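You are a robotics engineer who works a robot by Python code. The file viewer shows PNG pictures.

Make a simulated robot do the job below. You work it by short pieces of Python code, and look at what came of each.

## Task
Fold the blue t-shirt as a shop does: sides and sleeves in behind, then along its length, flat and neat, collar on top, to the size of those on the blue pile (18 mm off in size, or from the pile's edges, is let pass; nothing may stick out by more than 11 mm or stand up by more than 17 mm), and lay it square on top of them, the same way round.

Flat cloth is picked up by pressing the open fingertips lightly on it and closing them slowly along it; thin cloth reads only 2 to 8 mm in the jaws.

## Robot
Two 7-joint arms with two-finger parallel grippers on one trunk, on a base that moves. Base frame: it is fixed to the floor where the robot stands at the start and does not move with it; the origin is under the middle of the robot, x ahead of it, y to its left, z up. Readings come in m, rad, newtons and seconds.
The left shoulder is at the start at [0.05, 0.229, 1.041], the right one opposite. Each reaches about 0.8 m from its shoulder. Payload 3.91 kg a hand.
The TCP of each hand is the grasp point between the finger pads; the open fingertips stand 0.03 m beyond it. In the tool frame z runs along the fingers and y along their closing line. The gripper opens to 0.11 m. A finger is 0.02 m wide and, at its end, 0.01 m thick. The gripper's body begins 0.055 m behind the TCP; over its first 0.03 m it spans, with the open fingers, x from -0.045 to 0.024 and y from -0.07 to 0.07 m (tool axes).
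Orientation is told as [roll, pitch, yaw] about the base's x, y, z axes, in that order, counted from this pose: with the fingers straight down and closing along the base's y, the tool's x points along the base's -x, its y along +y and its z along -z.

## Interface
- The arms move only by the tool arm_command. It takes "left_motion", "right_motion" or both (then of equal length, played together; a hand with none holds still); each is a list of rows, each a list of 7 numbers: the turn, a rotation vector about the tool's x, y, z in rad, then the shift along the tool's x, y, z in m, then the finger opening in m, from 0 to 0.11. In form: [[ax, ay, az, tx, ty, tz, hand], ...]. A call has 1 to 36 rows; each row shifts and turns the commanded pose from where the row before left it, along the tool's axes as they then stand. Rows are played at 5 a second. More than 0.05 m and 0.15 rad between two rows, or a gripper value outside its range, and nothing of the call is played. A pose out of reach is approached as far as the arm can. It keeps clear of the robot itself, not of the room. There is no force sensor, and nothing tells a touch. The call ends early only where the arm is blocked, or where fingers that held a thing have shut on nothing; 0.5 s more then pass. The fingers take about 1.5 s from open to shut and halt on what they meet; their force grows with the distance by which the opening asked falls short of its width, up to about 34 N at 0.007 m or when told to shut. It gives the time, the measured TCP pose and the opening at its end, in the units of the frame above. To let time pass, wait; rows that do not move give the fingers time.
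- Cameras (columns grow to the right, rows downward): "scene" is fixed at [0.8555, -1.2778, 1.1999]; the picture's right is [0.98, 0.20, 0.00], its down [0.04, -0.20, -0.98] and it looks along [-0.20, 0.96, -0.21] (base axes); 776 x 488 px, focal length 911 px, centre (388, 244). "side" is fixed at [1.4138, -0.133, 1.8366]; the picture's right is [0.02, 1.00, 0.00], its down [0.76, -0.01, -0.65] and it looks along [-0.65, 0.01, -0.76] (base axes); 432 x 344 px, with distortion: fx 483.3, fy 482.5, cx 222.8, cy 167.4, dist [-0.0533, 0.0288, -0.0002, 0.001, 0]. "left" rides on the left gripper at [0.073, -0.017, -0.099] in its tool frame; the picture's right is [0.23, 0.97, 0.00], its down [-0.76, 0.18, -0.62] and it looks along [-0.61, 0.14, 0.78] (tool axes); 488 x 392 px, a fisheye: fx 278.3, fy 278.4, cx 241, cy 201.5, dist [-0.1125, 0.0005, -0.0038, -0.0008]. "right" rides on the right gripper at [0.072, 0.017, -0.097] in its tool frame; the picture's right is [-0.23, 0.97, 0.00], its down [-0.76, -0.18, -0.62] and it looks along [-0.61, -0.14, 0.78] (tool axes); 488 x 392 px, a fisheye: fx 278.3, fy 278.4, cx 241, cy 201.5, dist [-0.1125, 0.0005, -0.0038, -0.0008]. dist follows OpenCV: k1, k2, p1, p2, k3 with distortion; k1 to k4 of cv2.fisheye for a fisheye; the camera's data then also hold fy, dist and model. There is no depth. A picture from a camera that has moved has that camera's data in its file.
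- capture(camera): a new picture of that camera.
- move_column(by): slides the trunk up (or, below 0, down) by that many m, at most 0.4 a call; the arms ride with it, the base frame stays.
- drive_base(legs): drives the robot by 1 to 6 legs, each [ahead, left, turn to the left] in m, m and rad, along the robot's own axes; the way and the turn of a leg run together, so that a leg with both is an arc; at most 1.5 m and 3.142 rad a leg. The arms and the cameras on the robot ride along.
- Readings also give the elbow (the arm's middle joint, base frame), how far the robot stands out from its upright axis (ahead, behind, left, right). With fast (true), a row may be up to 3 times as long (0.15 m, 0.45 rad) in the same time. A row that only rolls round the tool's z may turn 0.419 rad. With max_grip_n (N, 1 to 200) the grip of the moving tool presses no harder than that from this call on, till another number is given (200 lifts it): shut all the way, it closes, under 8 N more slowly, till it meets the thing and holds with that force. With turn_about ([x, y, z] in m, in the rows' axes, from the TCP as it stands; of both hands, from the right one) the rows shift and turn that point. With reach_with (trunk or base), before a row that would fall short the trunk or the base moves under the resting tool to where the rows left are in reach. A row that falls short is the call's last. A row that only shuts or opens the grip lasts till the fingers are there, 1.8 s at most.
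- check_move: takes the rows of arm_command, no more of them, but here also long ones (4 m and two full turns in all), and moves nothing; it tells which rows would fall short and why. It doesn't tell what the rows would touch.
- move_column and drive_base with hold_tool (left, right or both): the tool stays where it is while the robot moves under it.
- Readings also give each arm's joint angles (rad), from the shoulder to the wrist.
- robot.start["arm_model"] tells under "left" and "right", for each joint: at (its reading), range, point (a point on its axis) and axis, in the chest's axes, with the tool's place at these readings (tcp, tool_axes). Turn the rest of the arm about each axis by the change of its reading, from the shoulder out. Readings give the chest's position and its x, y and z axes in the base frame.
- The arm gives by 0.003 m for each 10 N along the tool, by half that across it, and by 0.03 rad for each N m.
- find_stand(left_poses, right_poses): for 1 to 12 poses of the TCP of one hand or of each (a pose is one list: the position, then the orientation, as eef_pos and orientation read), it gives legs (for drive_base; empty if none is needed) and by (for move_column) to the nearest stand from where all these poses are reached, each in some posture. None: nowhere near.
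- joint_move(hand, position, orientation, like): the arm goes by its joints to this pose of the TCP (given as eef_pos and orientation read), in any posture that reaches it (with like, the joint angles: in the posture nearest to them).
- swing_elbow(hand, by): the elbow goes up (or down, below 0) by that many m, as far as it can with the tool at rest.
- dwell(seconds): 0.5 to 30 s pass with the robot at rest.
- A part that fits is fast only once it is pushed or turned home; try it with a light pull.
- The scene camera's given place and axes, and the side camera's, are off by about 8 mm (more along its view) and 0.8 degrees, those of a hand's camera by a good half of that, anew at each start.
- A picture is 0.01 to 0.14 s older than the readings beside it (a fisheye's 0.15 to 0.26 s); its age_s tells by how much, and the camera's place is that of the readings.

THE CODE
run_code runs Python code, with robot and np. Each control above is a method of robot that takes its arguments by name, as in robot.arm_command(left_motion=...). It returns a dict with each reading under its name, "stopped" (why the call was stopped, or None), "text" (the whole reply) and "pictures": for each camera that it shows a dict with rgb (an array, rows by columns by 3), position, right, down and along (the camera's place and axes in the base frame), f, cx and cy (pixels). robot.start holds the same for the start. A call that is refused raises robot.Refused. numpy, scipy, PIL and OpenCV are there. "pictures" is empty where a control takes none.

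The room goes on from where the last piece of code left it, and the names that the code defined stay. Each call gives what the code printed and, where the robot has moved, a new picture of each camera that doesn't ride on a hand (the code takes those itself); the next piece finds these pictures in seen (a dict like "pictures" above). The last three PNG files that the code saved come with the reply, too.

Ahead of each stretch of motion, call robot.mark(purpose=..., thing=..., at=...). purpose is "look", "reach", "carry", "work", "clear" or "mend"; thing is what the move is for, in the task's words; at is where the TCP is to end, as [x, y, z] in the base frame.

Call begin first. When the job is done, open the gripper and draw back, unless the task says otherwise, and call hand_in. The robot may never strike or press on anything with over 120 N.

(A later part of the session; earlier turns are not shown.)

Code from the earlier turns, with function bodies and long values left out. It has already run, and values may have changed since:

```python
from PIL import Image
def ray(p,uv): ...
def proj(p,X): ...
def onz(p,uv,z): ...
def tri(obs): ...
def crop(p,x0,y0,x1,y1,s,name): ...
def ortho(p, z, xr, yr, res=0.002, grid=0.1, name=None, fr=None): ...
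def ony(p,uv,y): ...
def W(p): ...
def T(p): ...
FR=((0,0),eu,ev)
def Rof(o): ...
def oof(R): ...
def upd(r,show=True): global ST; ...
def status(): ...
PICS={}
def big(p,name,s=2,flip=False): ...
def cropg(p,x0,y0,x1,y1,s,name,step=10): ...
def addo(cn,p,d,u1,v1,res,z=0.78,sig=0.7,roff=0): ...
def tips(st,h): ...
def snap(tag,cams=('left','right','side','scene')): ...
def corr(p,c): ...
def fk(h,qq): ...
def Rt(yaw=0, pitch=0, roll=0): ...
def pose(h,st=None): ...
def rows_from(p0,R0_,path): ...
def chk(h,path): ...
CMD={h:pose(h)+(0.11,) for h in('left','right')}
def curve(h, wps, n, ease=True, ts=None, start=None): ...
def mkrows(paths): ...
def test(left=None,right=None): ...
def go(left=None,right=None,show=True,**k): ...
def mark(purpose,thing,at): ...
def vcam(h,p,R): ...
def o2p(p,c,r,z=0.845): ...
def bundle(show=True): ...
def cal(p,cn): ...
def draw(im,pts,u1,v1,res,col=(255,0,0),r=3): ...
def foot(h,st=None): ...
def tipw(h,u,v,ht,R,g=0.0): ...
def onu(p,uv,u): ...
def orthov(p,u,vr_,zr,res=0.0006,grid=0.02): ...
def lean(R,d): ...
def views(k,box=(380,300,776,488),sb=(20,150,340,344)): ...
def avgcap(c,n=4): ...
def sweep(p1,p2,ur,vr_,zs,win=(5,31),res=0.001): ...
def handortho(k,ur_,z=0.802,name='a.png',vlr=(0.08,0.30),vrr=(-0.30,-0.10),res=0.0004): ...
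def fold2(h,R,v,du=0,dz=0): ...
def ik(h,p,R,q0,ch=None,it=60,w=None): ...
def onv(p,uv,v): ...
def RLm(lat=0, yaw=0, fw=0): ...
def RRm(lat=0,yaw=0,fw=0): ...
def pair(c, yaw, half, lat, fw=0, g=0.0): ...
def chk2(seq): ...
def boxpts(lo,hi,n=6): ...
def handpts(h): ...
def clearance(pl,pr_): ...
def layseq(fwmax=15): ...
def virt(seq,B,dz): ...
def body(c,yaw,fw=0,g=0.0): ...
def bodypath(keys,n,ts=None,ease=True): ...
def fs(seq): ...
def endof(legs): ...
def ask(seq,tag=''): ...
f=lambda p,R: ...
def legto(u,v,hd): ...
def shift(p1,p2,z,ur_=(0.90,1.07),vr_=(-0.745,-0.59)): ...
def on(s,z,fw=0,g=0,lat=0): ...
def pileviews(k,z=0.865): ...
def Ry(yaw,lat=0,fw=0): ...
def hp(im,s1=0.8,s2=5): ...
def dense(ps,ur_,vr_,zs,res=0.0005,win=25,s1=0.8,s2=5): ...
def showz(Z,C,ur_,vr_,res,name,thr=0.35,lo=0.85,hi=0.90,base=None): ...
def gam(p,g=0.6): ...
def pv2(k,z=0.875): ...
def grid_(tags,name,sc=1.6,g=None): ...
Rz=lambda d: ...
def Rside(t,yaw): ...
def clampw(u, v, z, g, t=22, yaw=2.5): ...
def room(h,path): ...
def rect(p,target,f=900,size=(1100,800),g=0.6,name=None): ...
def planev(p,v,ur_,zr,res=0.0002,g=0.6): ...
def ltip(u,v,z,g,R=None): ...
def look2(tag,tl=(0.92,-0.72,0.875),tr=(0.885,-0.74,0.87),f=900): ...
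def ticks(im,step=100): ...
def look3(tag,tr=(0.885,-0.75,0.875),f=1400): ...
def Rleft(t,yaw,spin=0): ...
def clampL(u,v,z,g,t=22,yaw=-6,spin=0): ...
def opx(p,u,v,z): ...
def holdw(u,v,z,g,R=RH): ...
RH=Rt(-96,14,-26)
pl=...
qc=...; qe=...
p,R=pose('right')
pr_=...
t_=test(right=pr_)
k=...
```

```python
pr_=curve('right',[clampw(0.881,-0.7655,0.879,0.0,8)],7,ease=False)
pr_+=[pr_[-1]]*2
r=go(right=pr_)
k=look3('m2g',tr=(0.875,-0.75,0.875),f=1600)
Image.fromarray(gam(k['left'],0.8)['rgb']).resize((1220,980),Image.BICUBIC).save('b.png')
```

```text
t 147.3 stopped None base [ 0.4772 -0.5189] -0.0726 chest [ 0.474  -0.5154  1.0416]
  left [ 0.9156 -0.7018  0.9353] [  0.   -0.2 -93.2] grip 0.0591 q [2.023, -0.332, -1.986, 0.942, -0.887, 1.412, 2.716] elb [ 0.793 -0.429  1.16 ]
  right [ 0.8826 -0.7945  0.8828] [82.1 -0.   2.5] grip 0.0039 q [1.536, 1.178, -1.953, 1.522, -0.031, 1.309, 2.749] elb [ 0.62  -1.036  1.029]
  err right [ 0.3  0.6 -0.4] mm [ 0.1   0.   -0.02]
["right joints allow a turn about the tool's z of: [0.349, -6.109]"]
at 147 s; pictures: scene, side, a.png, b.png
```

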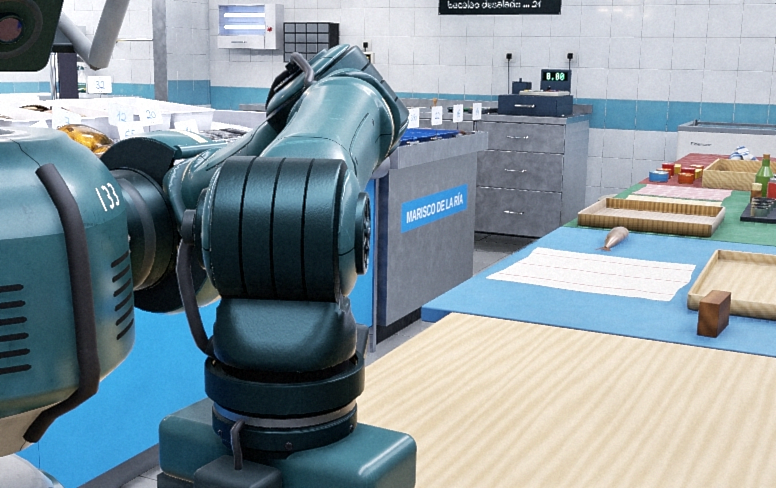

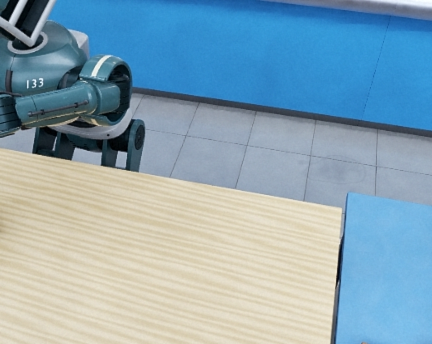

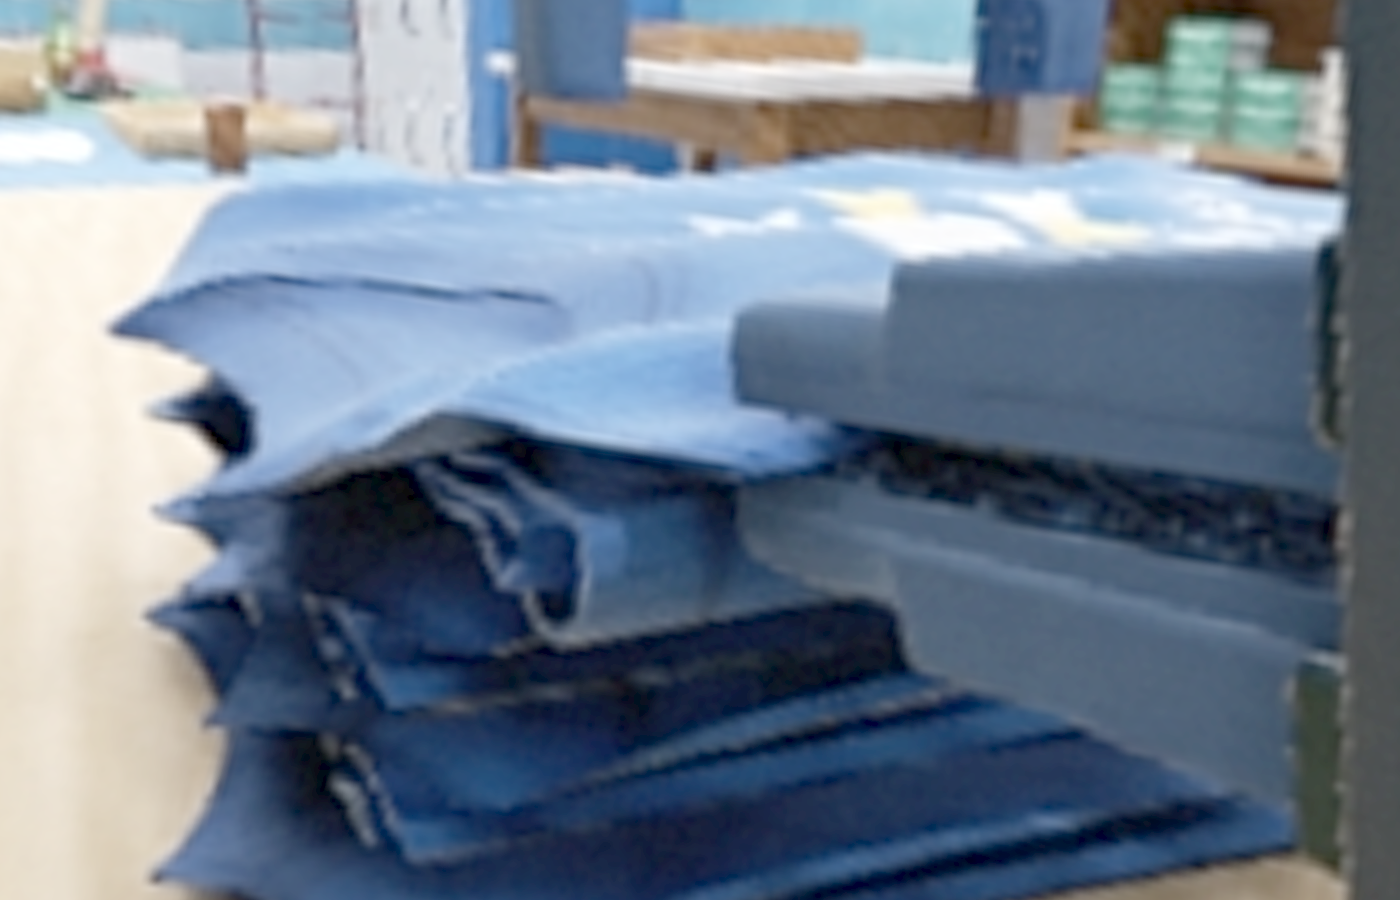

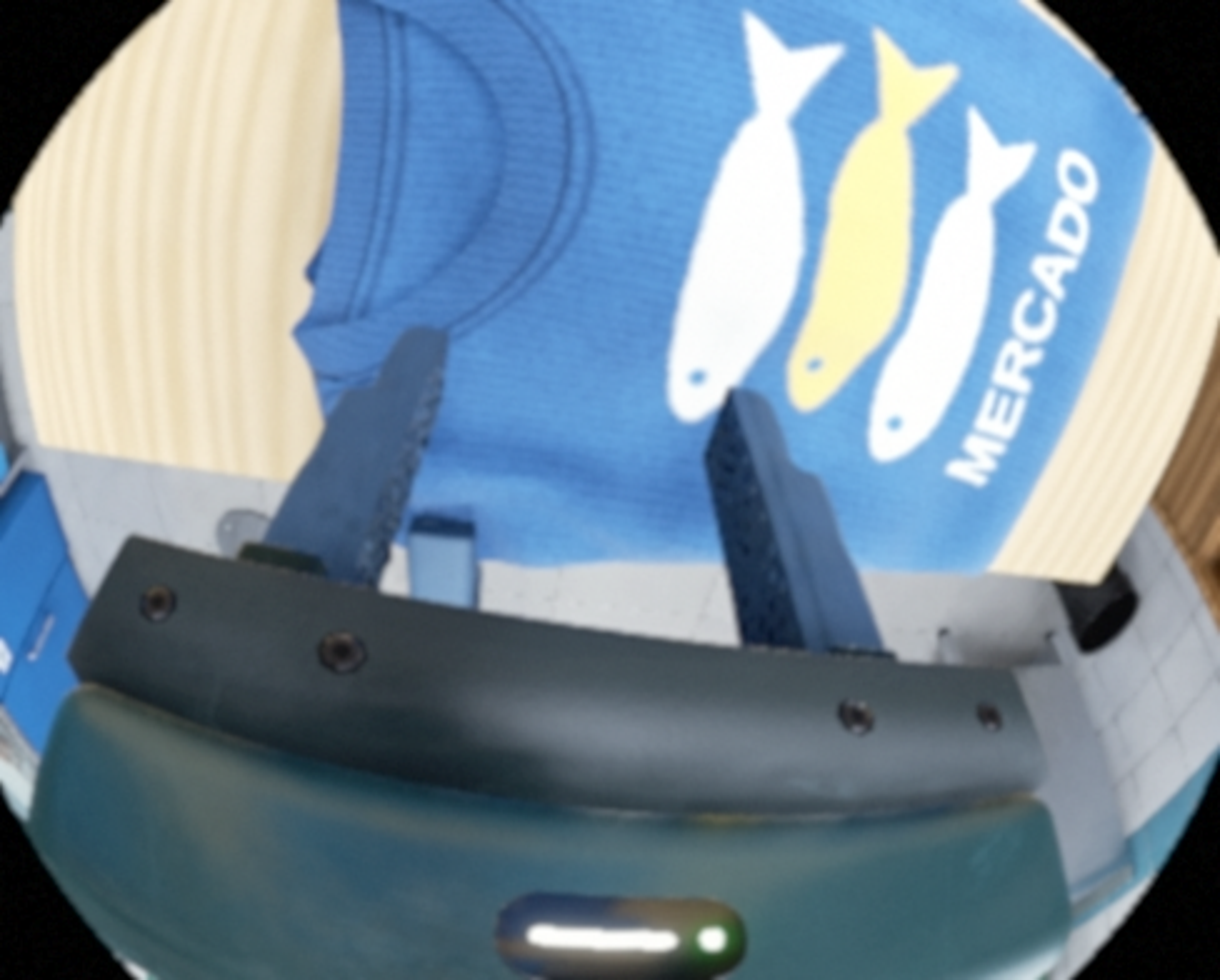

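```python
PIV=np.array([1.075,-0.765])
def swing(u,v,deg):
    d=np.array([u,v])-PIV;c,s_=np.cos(np.radians(deg)),np.sin(np.radians(deg));return PIV+[c*d[0]-s_*d[1],s_*d[0]+c*d[1]]
def pushR(deg,z,t): 
    u,v=swing(0.881,-0.7655,deg);return clampw(u,v,z,0.0,t,2.5+deg*0.8)
def guideL(deg,z,g=0.05):
    u,v=swing(0.925,-0.722,deg);return ltip(u,v,z,g,Rt(-90+deg))
pl=curve('left',[guideL(0,0.888),guideL(-2,0.877)],6)
pr_=curve('right',[pushR(-2,0.886,12)],6)
pl+=curve('left',[guideL(-5.5,0.876),guideL(-9,0.875)],8,start=pl[-1])
pr_+=curve('right',[pushR(-5.5,0.885,15),pushR(-9,0.881,17)],8,start=pr_[-1])
pl2=curve('left',[guideL(-18,0.875)],6,start=pl[-1]);pr2=curve('right',[pushR(-18,0.88,17)],6,start=pr_[-1])
t_=test(left=pl+pl2,right=pr_+pr2);print(t_,clearance(pl+pl2,pr_+pr2))
if t_.startswith('every'):
    mark('mend','blue t-shirt, right side fold',pr_[-1][0])
    r=go(left=pl,right=pr_)
    k=look3('m2h',tr=(0.88,-0.72,0.878),f=1400)
    Image.fromarray(gam(k['left'],0.8)['rgb']).resize((1220,980),Image.BICUBIC).save('b.png')
```

```text
every row is in reach [0.041, 0.032, 0.024, 0.021, 0.022, 0.024, 0.024, 0.024, 0.024, 0.023, 0.023, 0.022, 0.021, 0.02, 0.02, 0.02, 0.02, 0.02, 0.02, 0.02]
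t 150.6 stopped None base [ 0.4772 -0.5189] -0.0726 chest [ 0.474  -0.5156  1.0404]
  left [ 0.9338 -0.6985  0.9048] [  0.    0.  -98.9] grip 0.0499 q [1.885, -0.319, -1.908, 0.885, -1.059, 1.443, 2.609] elb [ 0.808 -0.427  1.123]
  right [ 0.8821 -0.764   0.89  ] [73.2  0.  -4.4] grip 0.0039 q [1.684, 1.243, -2.016, 1.747, -0.166, 1.012, 2.92] elb [ 0.602 -1.044  1.045]
  err left [ 0.3  0.6 -0.2] mm [0.   0.   0.13]
  err right [ 1.1 -0.3  0.2] mm [ 0.22 -0.02  0.31]
["left joints allow a turn about the tool's z of: [5.585, -0.349]", "right joints allow a turn about the tool's z of: [0.175, -6.283]"]
at 151 s; pictures: scene, side, a.png, b.png
```

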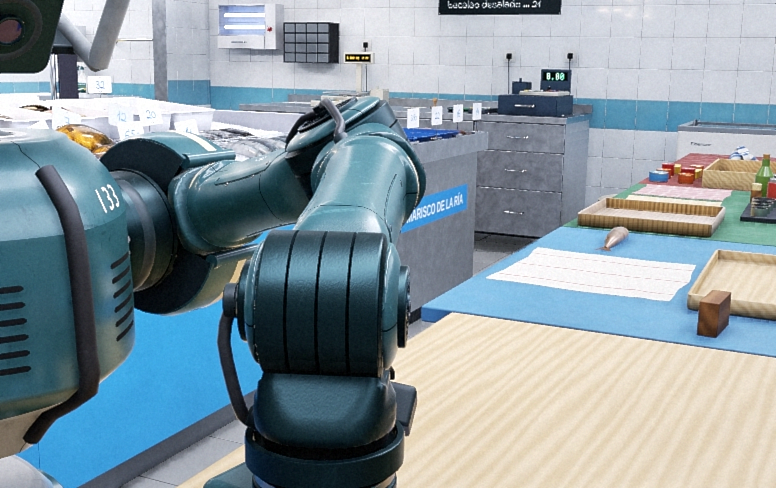

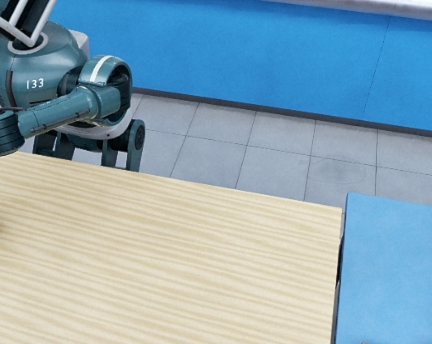

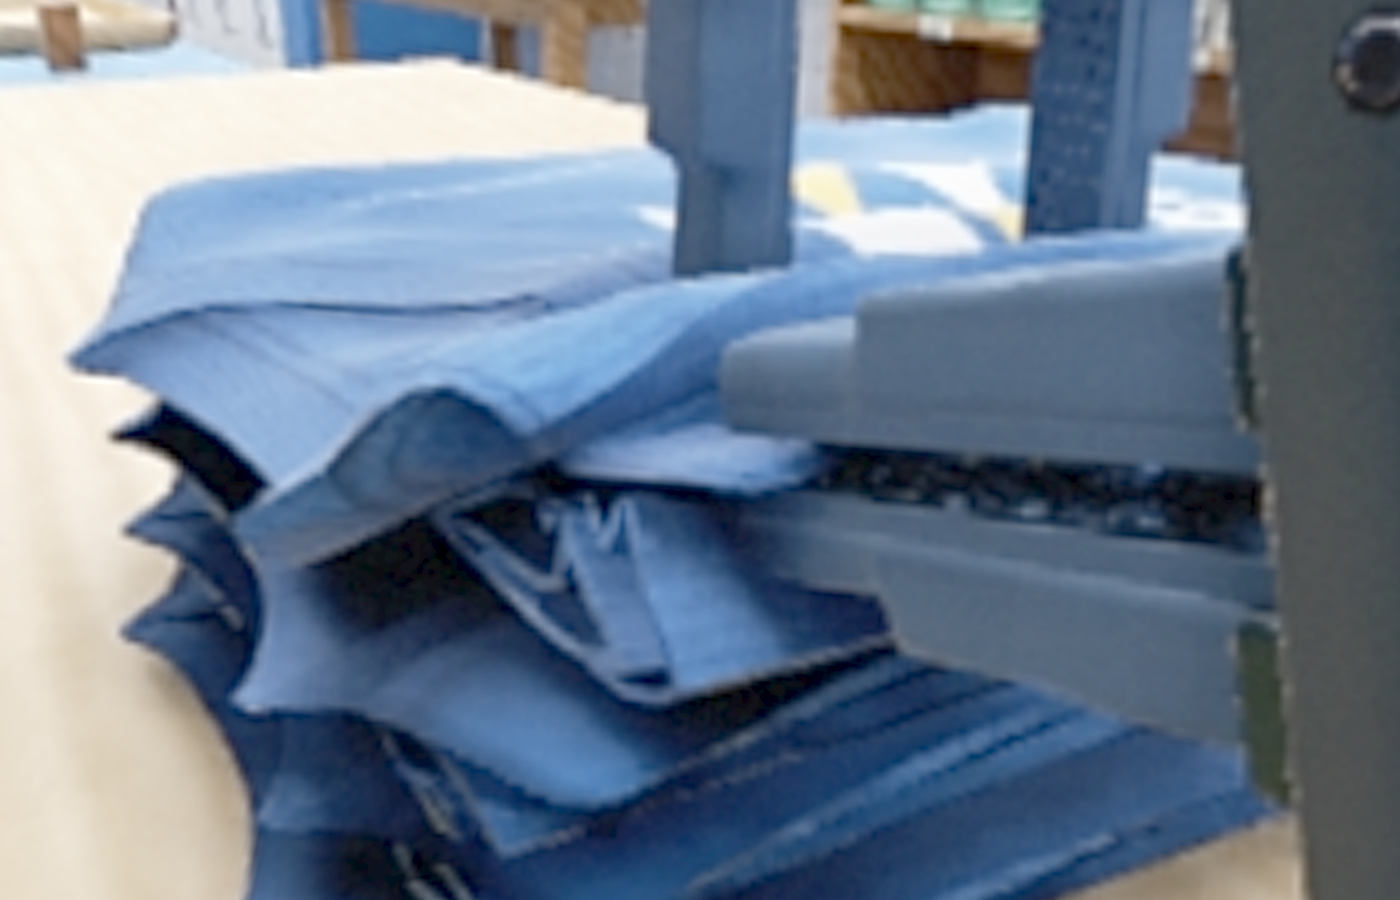

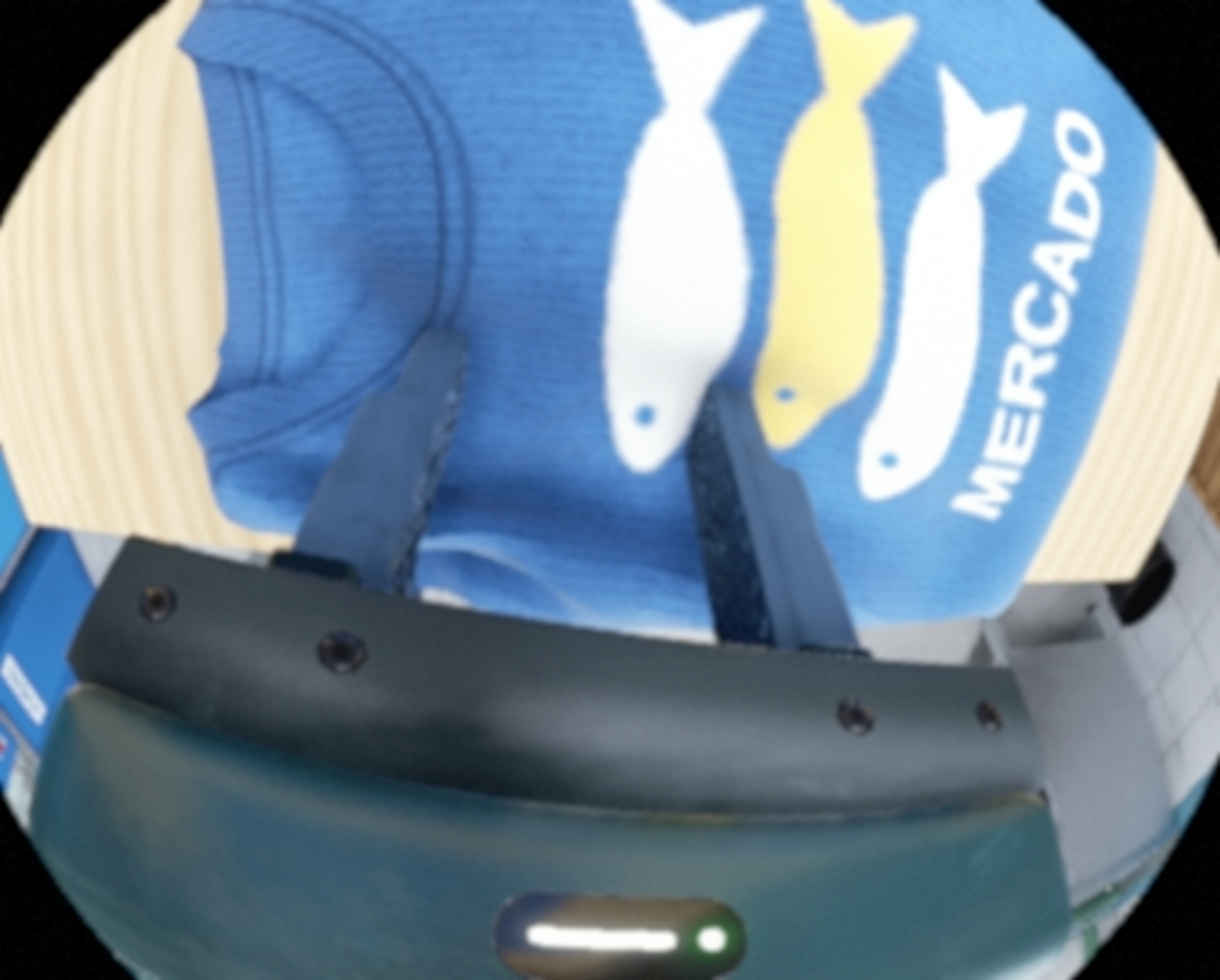

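```python
a=ortho(cal(PICS['m2g']['left'],'left'),0.876,(0.80,1.10),(-0.80,-0.56),res=0.0003,fr=FR,grid=0.02);b=ortho(cal(PICS['m2h']['left'],'left'),0.876,(0.80,1.10),(-0.80,-0.56),res=0.0003,fr=FR,grid=0.02)
Image.fromarray(np.hstack([a,b])).save('b.png')
qr=rect(cal(PICS['m2h']['right'],'right'),(0.88,-0.72,0.878),f=1400,size=(1400,900),g=0.55)
print(T(qr['position']))
print('hem corner',[T(onz(qr,(650,700),z)[0]).round(3) for z in (0.85,0.855,0.86,0.865)])
print('pile hem3',T(onz(qr,(505,855),0.848)[0]).round(4),'pile neck',T(onz(qr,(235,708),0.851)[0]).round(4))
print('neck',[T(onz(qr,(238,530),z)[0]).round(3) for z in (0.865,0.87,0.875)])
```

```text
[ 0.79632851 -0.85073246  0.94067737]
hem corner [array([ 0.869, -0.726,  0.85 ]), array([ 0.865, -0.733,  0.855]), array([ 0.861, -0.74 ,  0.86 ]), array([ 0.857, -0.746,  0.865])]
pile hem3 [ 0.8431 -0.7404  0.848 ] pile neck [ 0.8264 -0.7024  0.851 ]
neck [array([ 0.834, -0.684,  0.865]), array([ 0.831, -0.695,  0.87 ]), array([ 0.829, -0.706,  0.875])]
at 151 s; pictures: b.png
```

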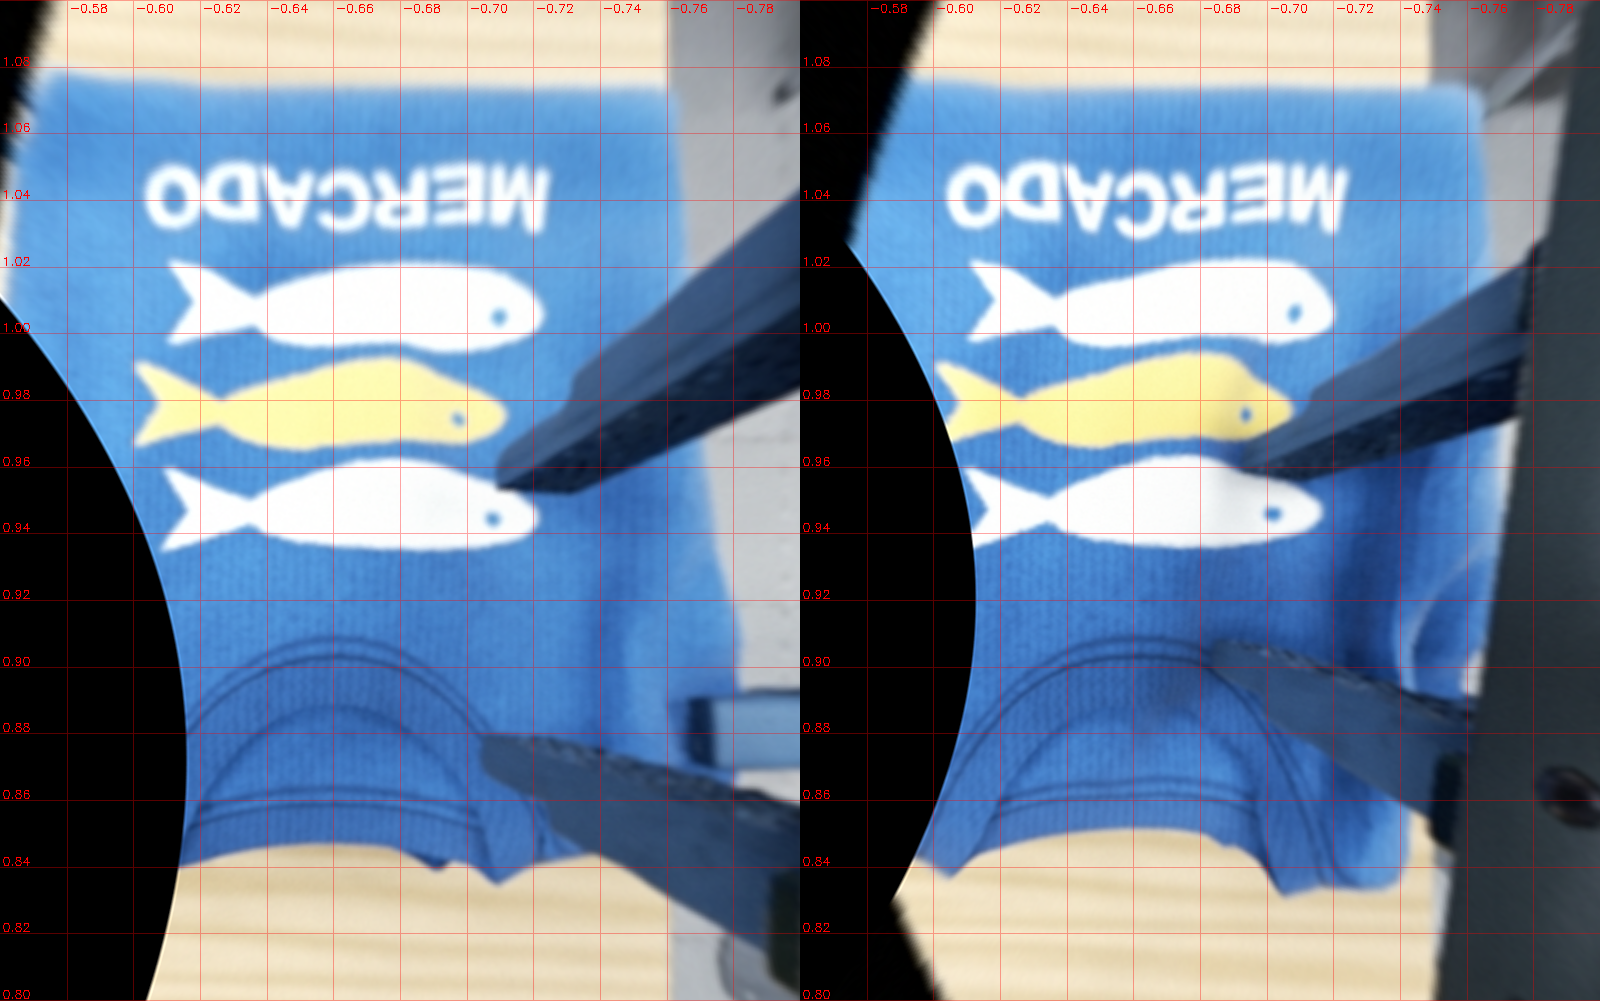

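```python
pl=curve('left',[guideL(-9,0.869)],2,ease=False)
pl+=curve('left',[guideL(-17,0.869)],7,start=pl[-1])
t_=test(left=pl);print(t_)
if t_.startswith('every'):
    r=go(left=pl)
    k=look3('m2i',tr=(0.88,-0.72,0.878),f=1400)
    a=ortho(cal(PICS['m2h']['left'],'left'),0.876,(0.80,1.10),(-0.80,-0.56),res=0.0003,fr=FR,grid=0.02);b=ortho(cal(PICS['m2i']['left'],'left'),0.876,(0.80,1.10),(-0.80,-0.56),res=0.0003,fr=FR,grid=0.02)
    Image.fromarray(np.hstack([a,b])).save('b.png')
```

```text
every row is in reach
t 153.0 stopped None base [ 0.4772 -0.5189] -0.0726 chest [ 0.4739 -0.5156  1.0404]
  left [ 0.9439 -0.6795  0.8989] [ 1.00e-01  0.00e+00 -1.07e+02] grip 0.0499 q [1.874, -0.257, -1.906, 0.944, -1.087, 1.426, 2.464] elb [ 0.817 -0.409  1.122]
  right [ 0.8815 -0.7631  0.8902] [73.2  0.  -4.4] grip 0.0039 q [1.684, 1.244, -2.016, 1.751, -0.166, 1.009, 2.922] elb [ 0.601 -1.044  1.045]
  err left [-0.2  0.5 -0.1] mm [-0.03 -0.11 -0.01]
["left joints allow a turn about the tool's z of: [5.411, -0.524]"]
at 153 s; pictures: scene, side, a.png, b.png
```

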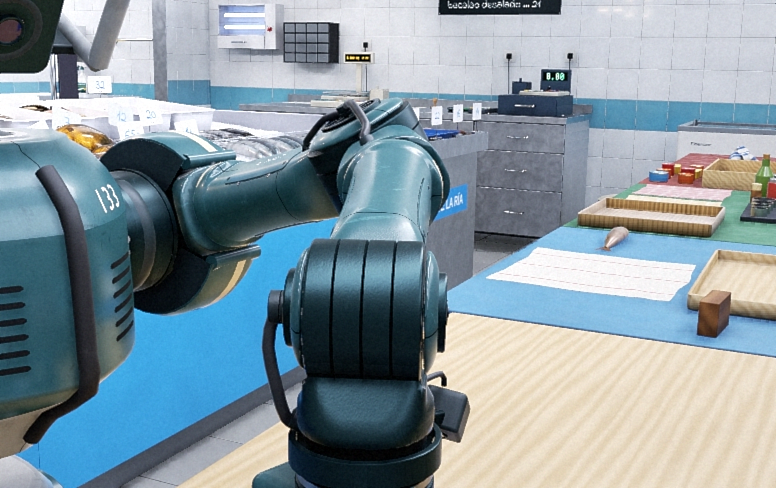

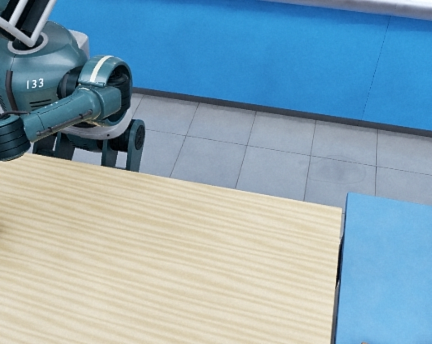

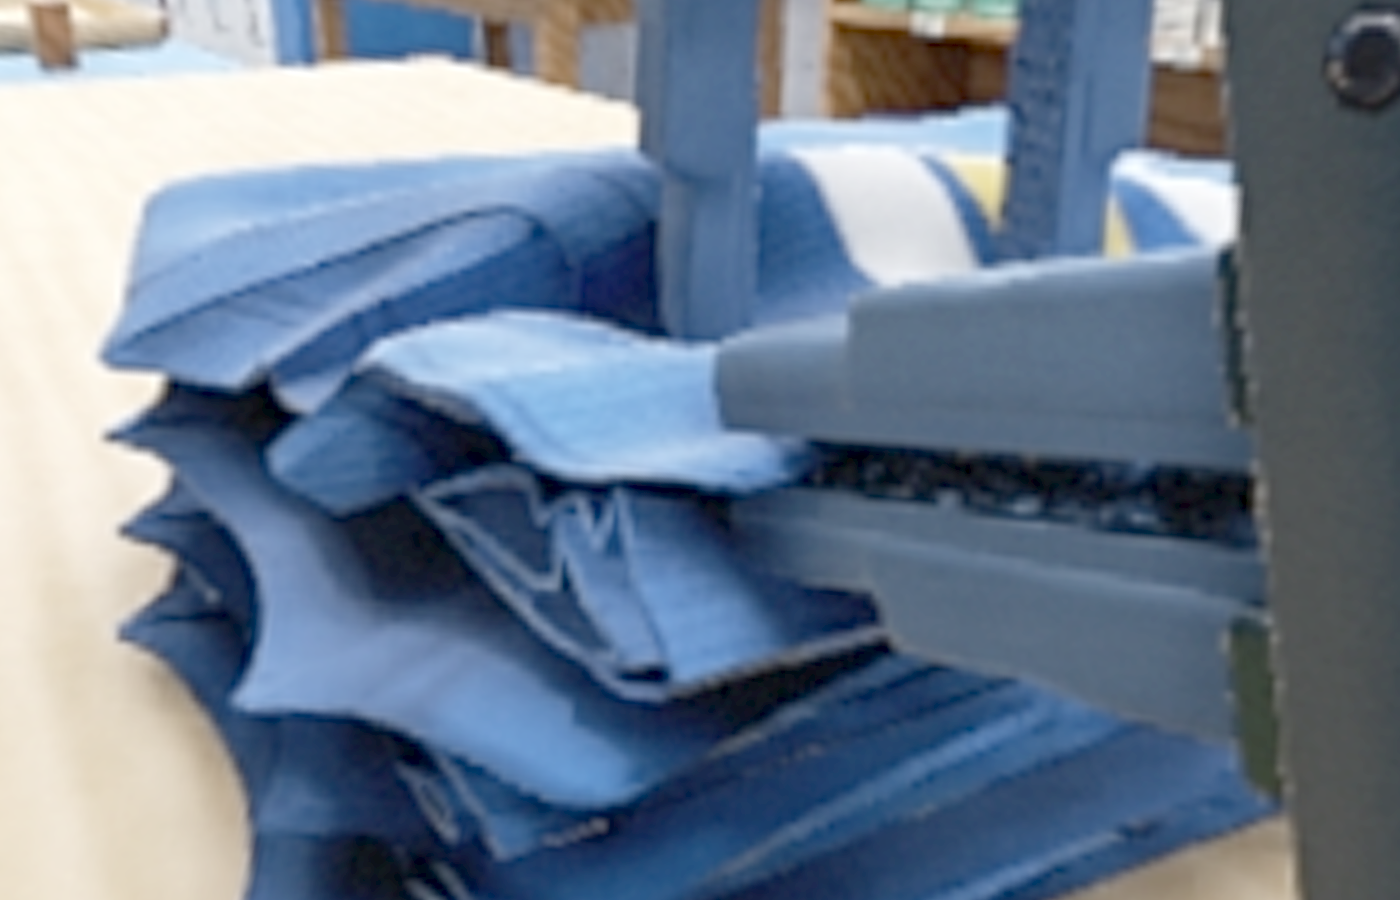

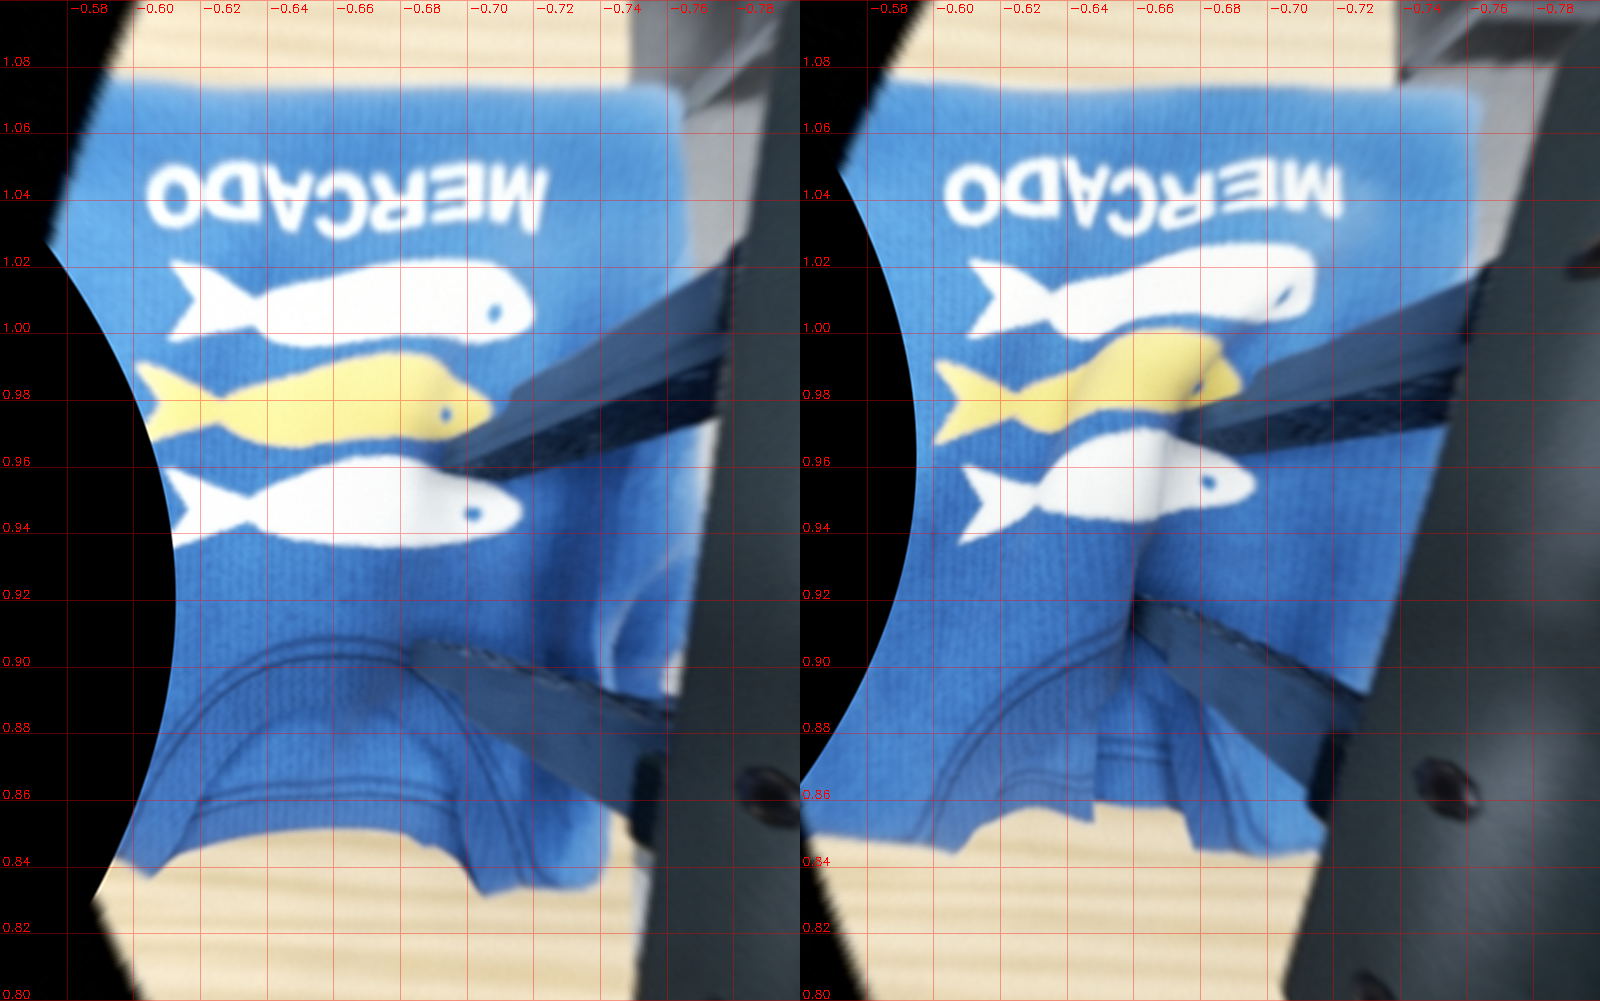

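```python
pr_=curve('right',[pushR(-14.5,0.910,8)],6)
t_=test(right=pr_);print(t_,clearance([CMD['left']]*6,pr_))
if t_.startswith('every'):
    r=go(right=pr_)
    k=look3('m2j',tr=(0.88,-0.70,0.885),f=1500)
```

```text
every row is in reach [0.032, 0.026, 0.021, 0.017, 0.015, 0.015]
t 154.9 stopped None base [ 0.4772 -0.5189] -0.0726 chest [ 0.4739 -0.5156  1.0404]
  left [ 0.9438 -0.6795  0.8988] [ 1.00e-01  0.00e+00 -1.07e+02] grip 0.0499 q [1.874, -0.257, -1.908, 0.944, -1.087, 1.426, 2.464] elb [ 0.816 -0.41   1.122]
  right [ 0.8828 -0.7458  0.9139] [82.1  0.2 -8.8] grip 0.0039 q [1.621, 1.271, -1.955, 1.82, 0.003, 0.925, 2.836] elb [ 0.594 -1.046  1.038]
  err right [ 0.5  0.4 -0.3] mm [0.13 0.15 0.3 ]
["right joints allow a turn about the tool's z of: [0.175, -6.283]"]
at 155 s; pictures: scene, side, a.png
```

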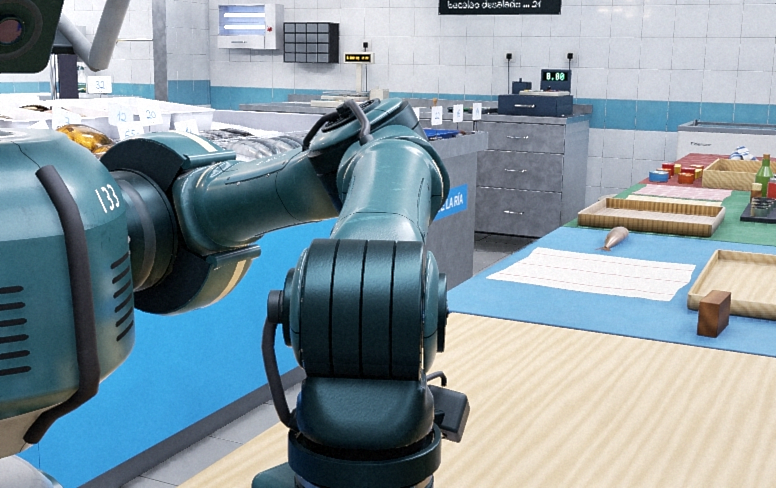

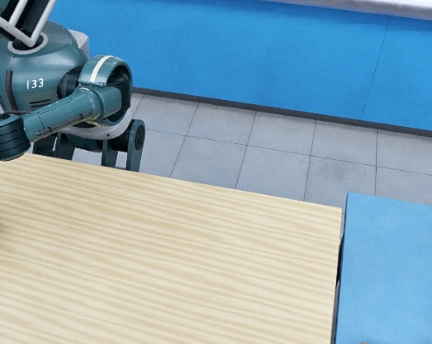

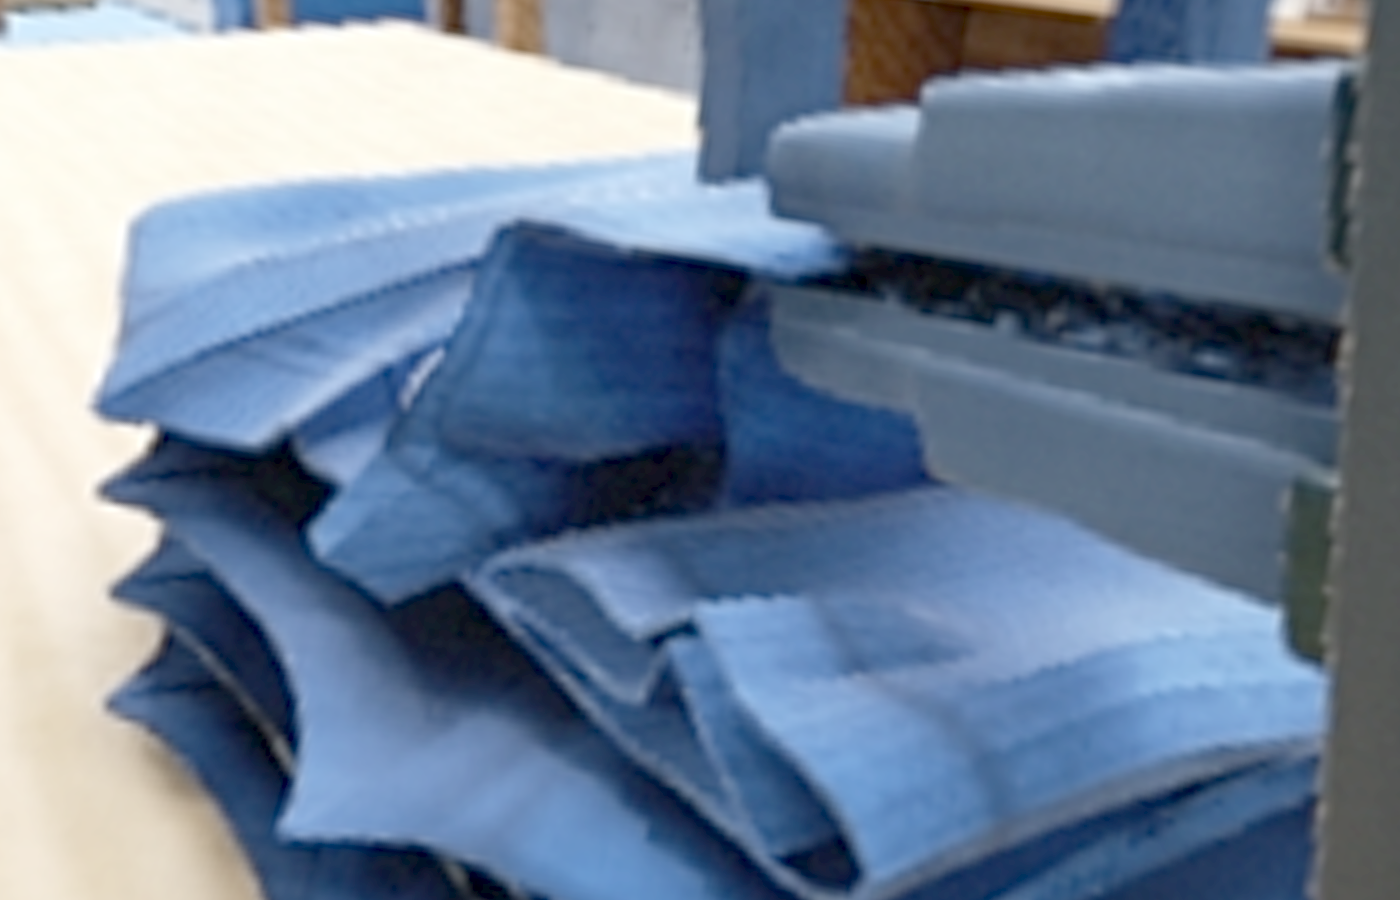

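```python
pr_=curve('right',[pushR(-14.5,0.890,13),pushR(-15.5,0.879,16),pushR(-19,0.877,16)],12,ts=[0,0.35,0.6,1])
pl=curve('left',[guideL(-20.5,0.869),guideL(-23,0.869),guideL(-27,0.869)],12,ts=[0,0.35,0.6,1])
t_=test(left=pl,right=pr_);print(t_,clearance(pl,pr_),room('right',pr_)[-1])
X=pr_[-1][0]+np.array([[x,y,-0.055] for x in(-0.025,0.025) for y in(-0.07,0.07)])@pr_[-1][1].T;print(X.round(3))
if t_.startswith('every'):
    mark('mend','blue t-shirt, right side fold',pr_[-1][0])
    r=go(left=pl,right=pr_)
    k=look3('m2k',tr=(0.88,-0.69,0.88),f=1300)
    Image.fromarray(gam(k['left'],0.8)['rgb']).resize((1220,980),Image.BICUBIC).save('b.png')
```

```text
every row is in reach [0.015, 0.016, 0.02, 0.024, 0.029, 0.033, 0.036, 0.037, 0.038, 0.039, 0.039, 0.039] (np.float64(0.833), np.float64(0.834))
[[ 0.894 -0.806  0.833]
 [ 0.902 -0.769  0.968]
 [ 0.845 -0.795  0.833]
 [ 0.853 -0.758  0.968]]
t 157.7 stopped None base [ 0.4772 -0.5189] -0.0726 chest [ 0.4739 -0.5156  1.0404]
  left [ 0.9609 -0.6586  0.8993] [ 1.00e-01 -1.00e-01 -1.17e+02] grip 0.0499 q [1.862, -0.199, -1.897, 0.958, -1.112, 1.435, 2.253] elb [ 0.823 -0.392  1.121]
  right [ 0.8855 -0.7302  0.8858] [ 74.1   0.  -12.4] grip 0.0039 q [1.646, 1.255, -1.998, 1.89, -0.133, 0.745, 2.93] elb [ 0.6   -1.044  1.041]
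  err left [ 0.  -0.   0.3] mm [-0.15 -0.05  0.02]
  err right [0.5 0.2 0.5] mm [ 0.14 -0.03  0.29]
["left joints allow a turn about the tool's z of: [5.236, -0.873]", "right joints allow a turn about the tool's z of: [0.349, -6.283]"]
at 158 s; pictures: scene, side, a.png, b.png
```

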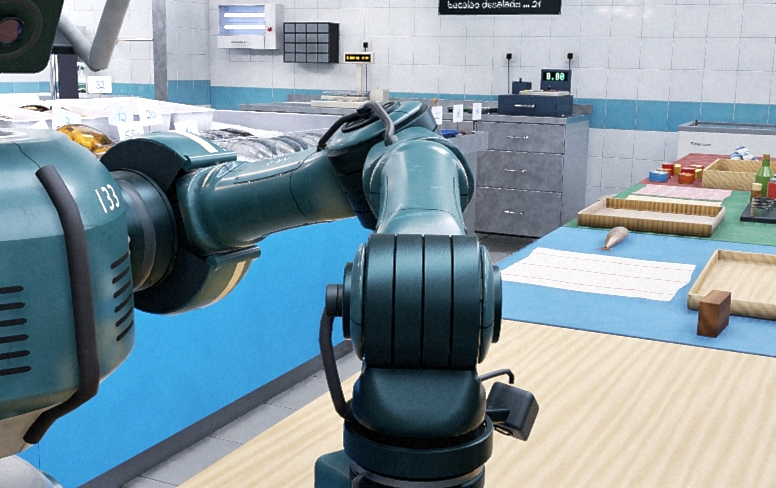

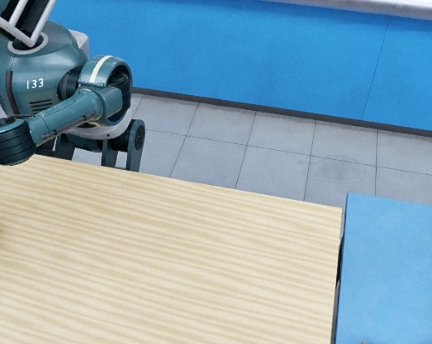

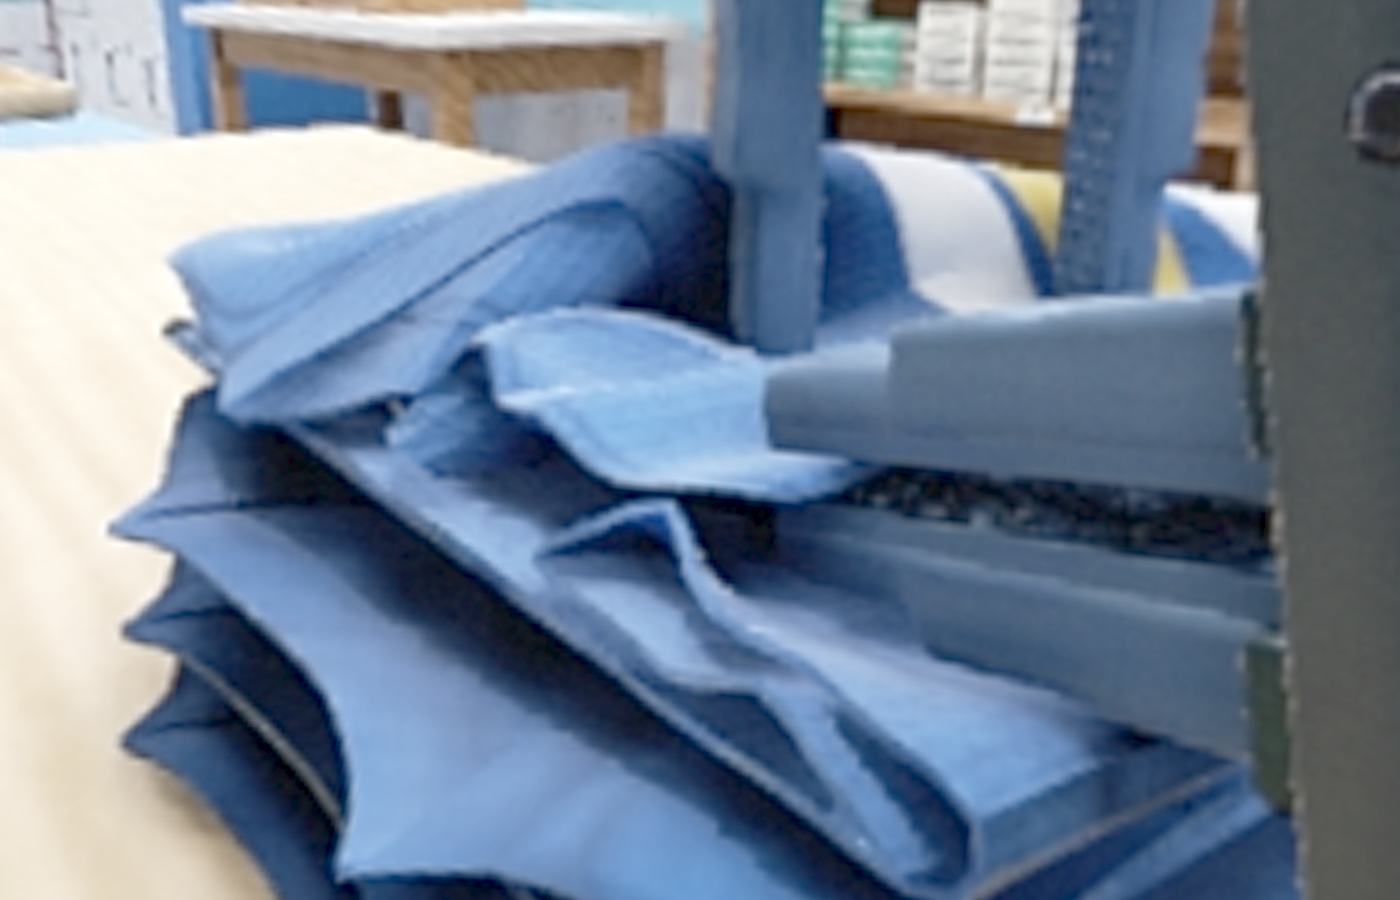

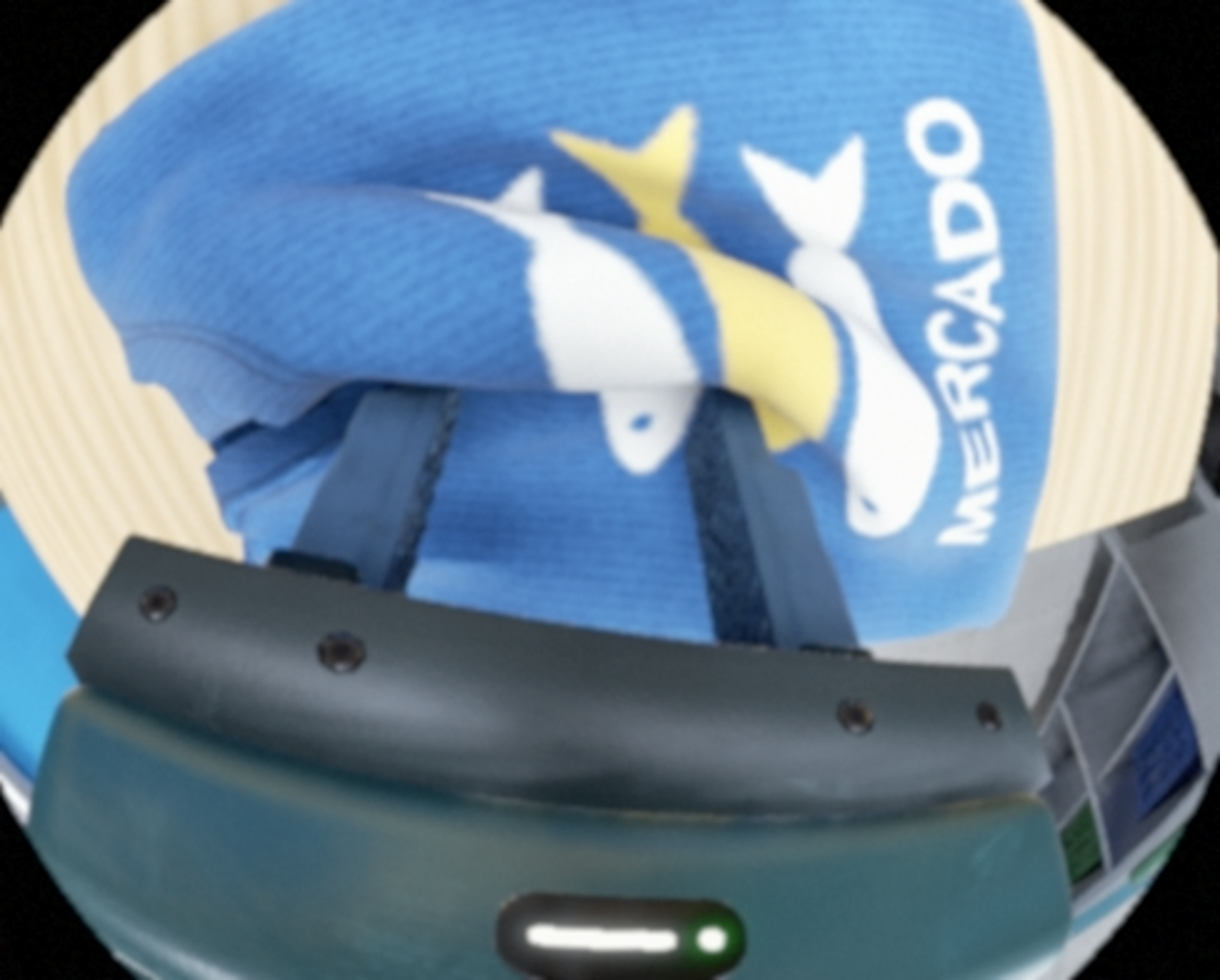

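```python
pl=curve('left',[guideL(-27,0.872)],1,ease=False)
pl+=curve('left',[guideL(-20,0.872)],6,start=pl[-1])
t_=test(left=pl);print(t_,clearance(pl,[CMD['right']]*7))
if t_.startswith('every'):
    mark('mend','blue t-shirt, top layer',pl[-1][0])
    r=go(left=pl)
    k=look3('m2l',tr=(0.88,-0.69,0.88),f=1300)
    Image.fromarray(gam(k['left'],0.8)['rgb']).resize((1220,980),Image.BICUBIC).save('b.png')
```

```text
every row is in reach [0.041, 0.041, 0.04, 0.036, 0.031, 0.027, 0.025]
t 159.4 stopped None base [ 0.4772 -0.5189] -0.0726 chest [ 0.4739 -0.5156  1.0404]
  left [ 0.9488 -0.6728  0.9018] [ 2.000e-01  1.000e-01 -1.101e+02] grip 0.0499 q [1.876, -0.237, -1.901, 0.953, -1.096, 1.433, 2.402] elb [ 0.819 -0.404  1.124]
  right [ 0.8855 -0.7302  0.8858] [ 74.1   0.  -12.4] grip 0.0039 q [1.646, 1.255, -1.998, 1.89, -0.133, 0.747, 2.93] elb [ 0.598 -1.045  1.041]
  err left [ 0.   0.5 -0.2] mm [ 0.03 -0.25 -0.1 ]
["left joints allow a turn about the tool's z of: [5.411, -0.698]"]
at 159 s; pictures: scene, side, a.png, b.png
```

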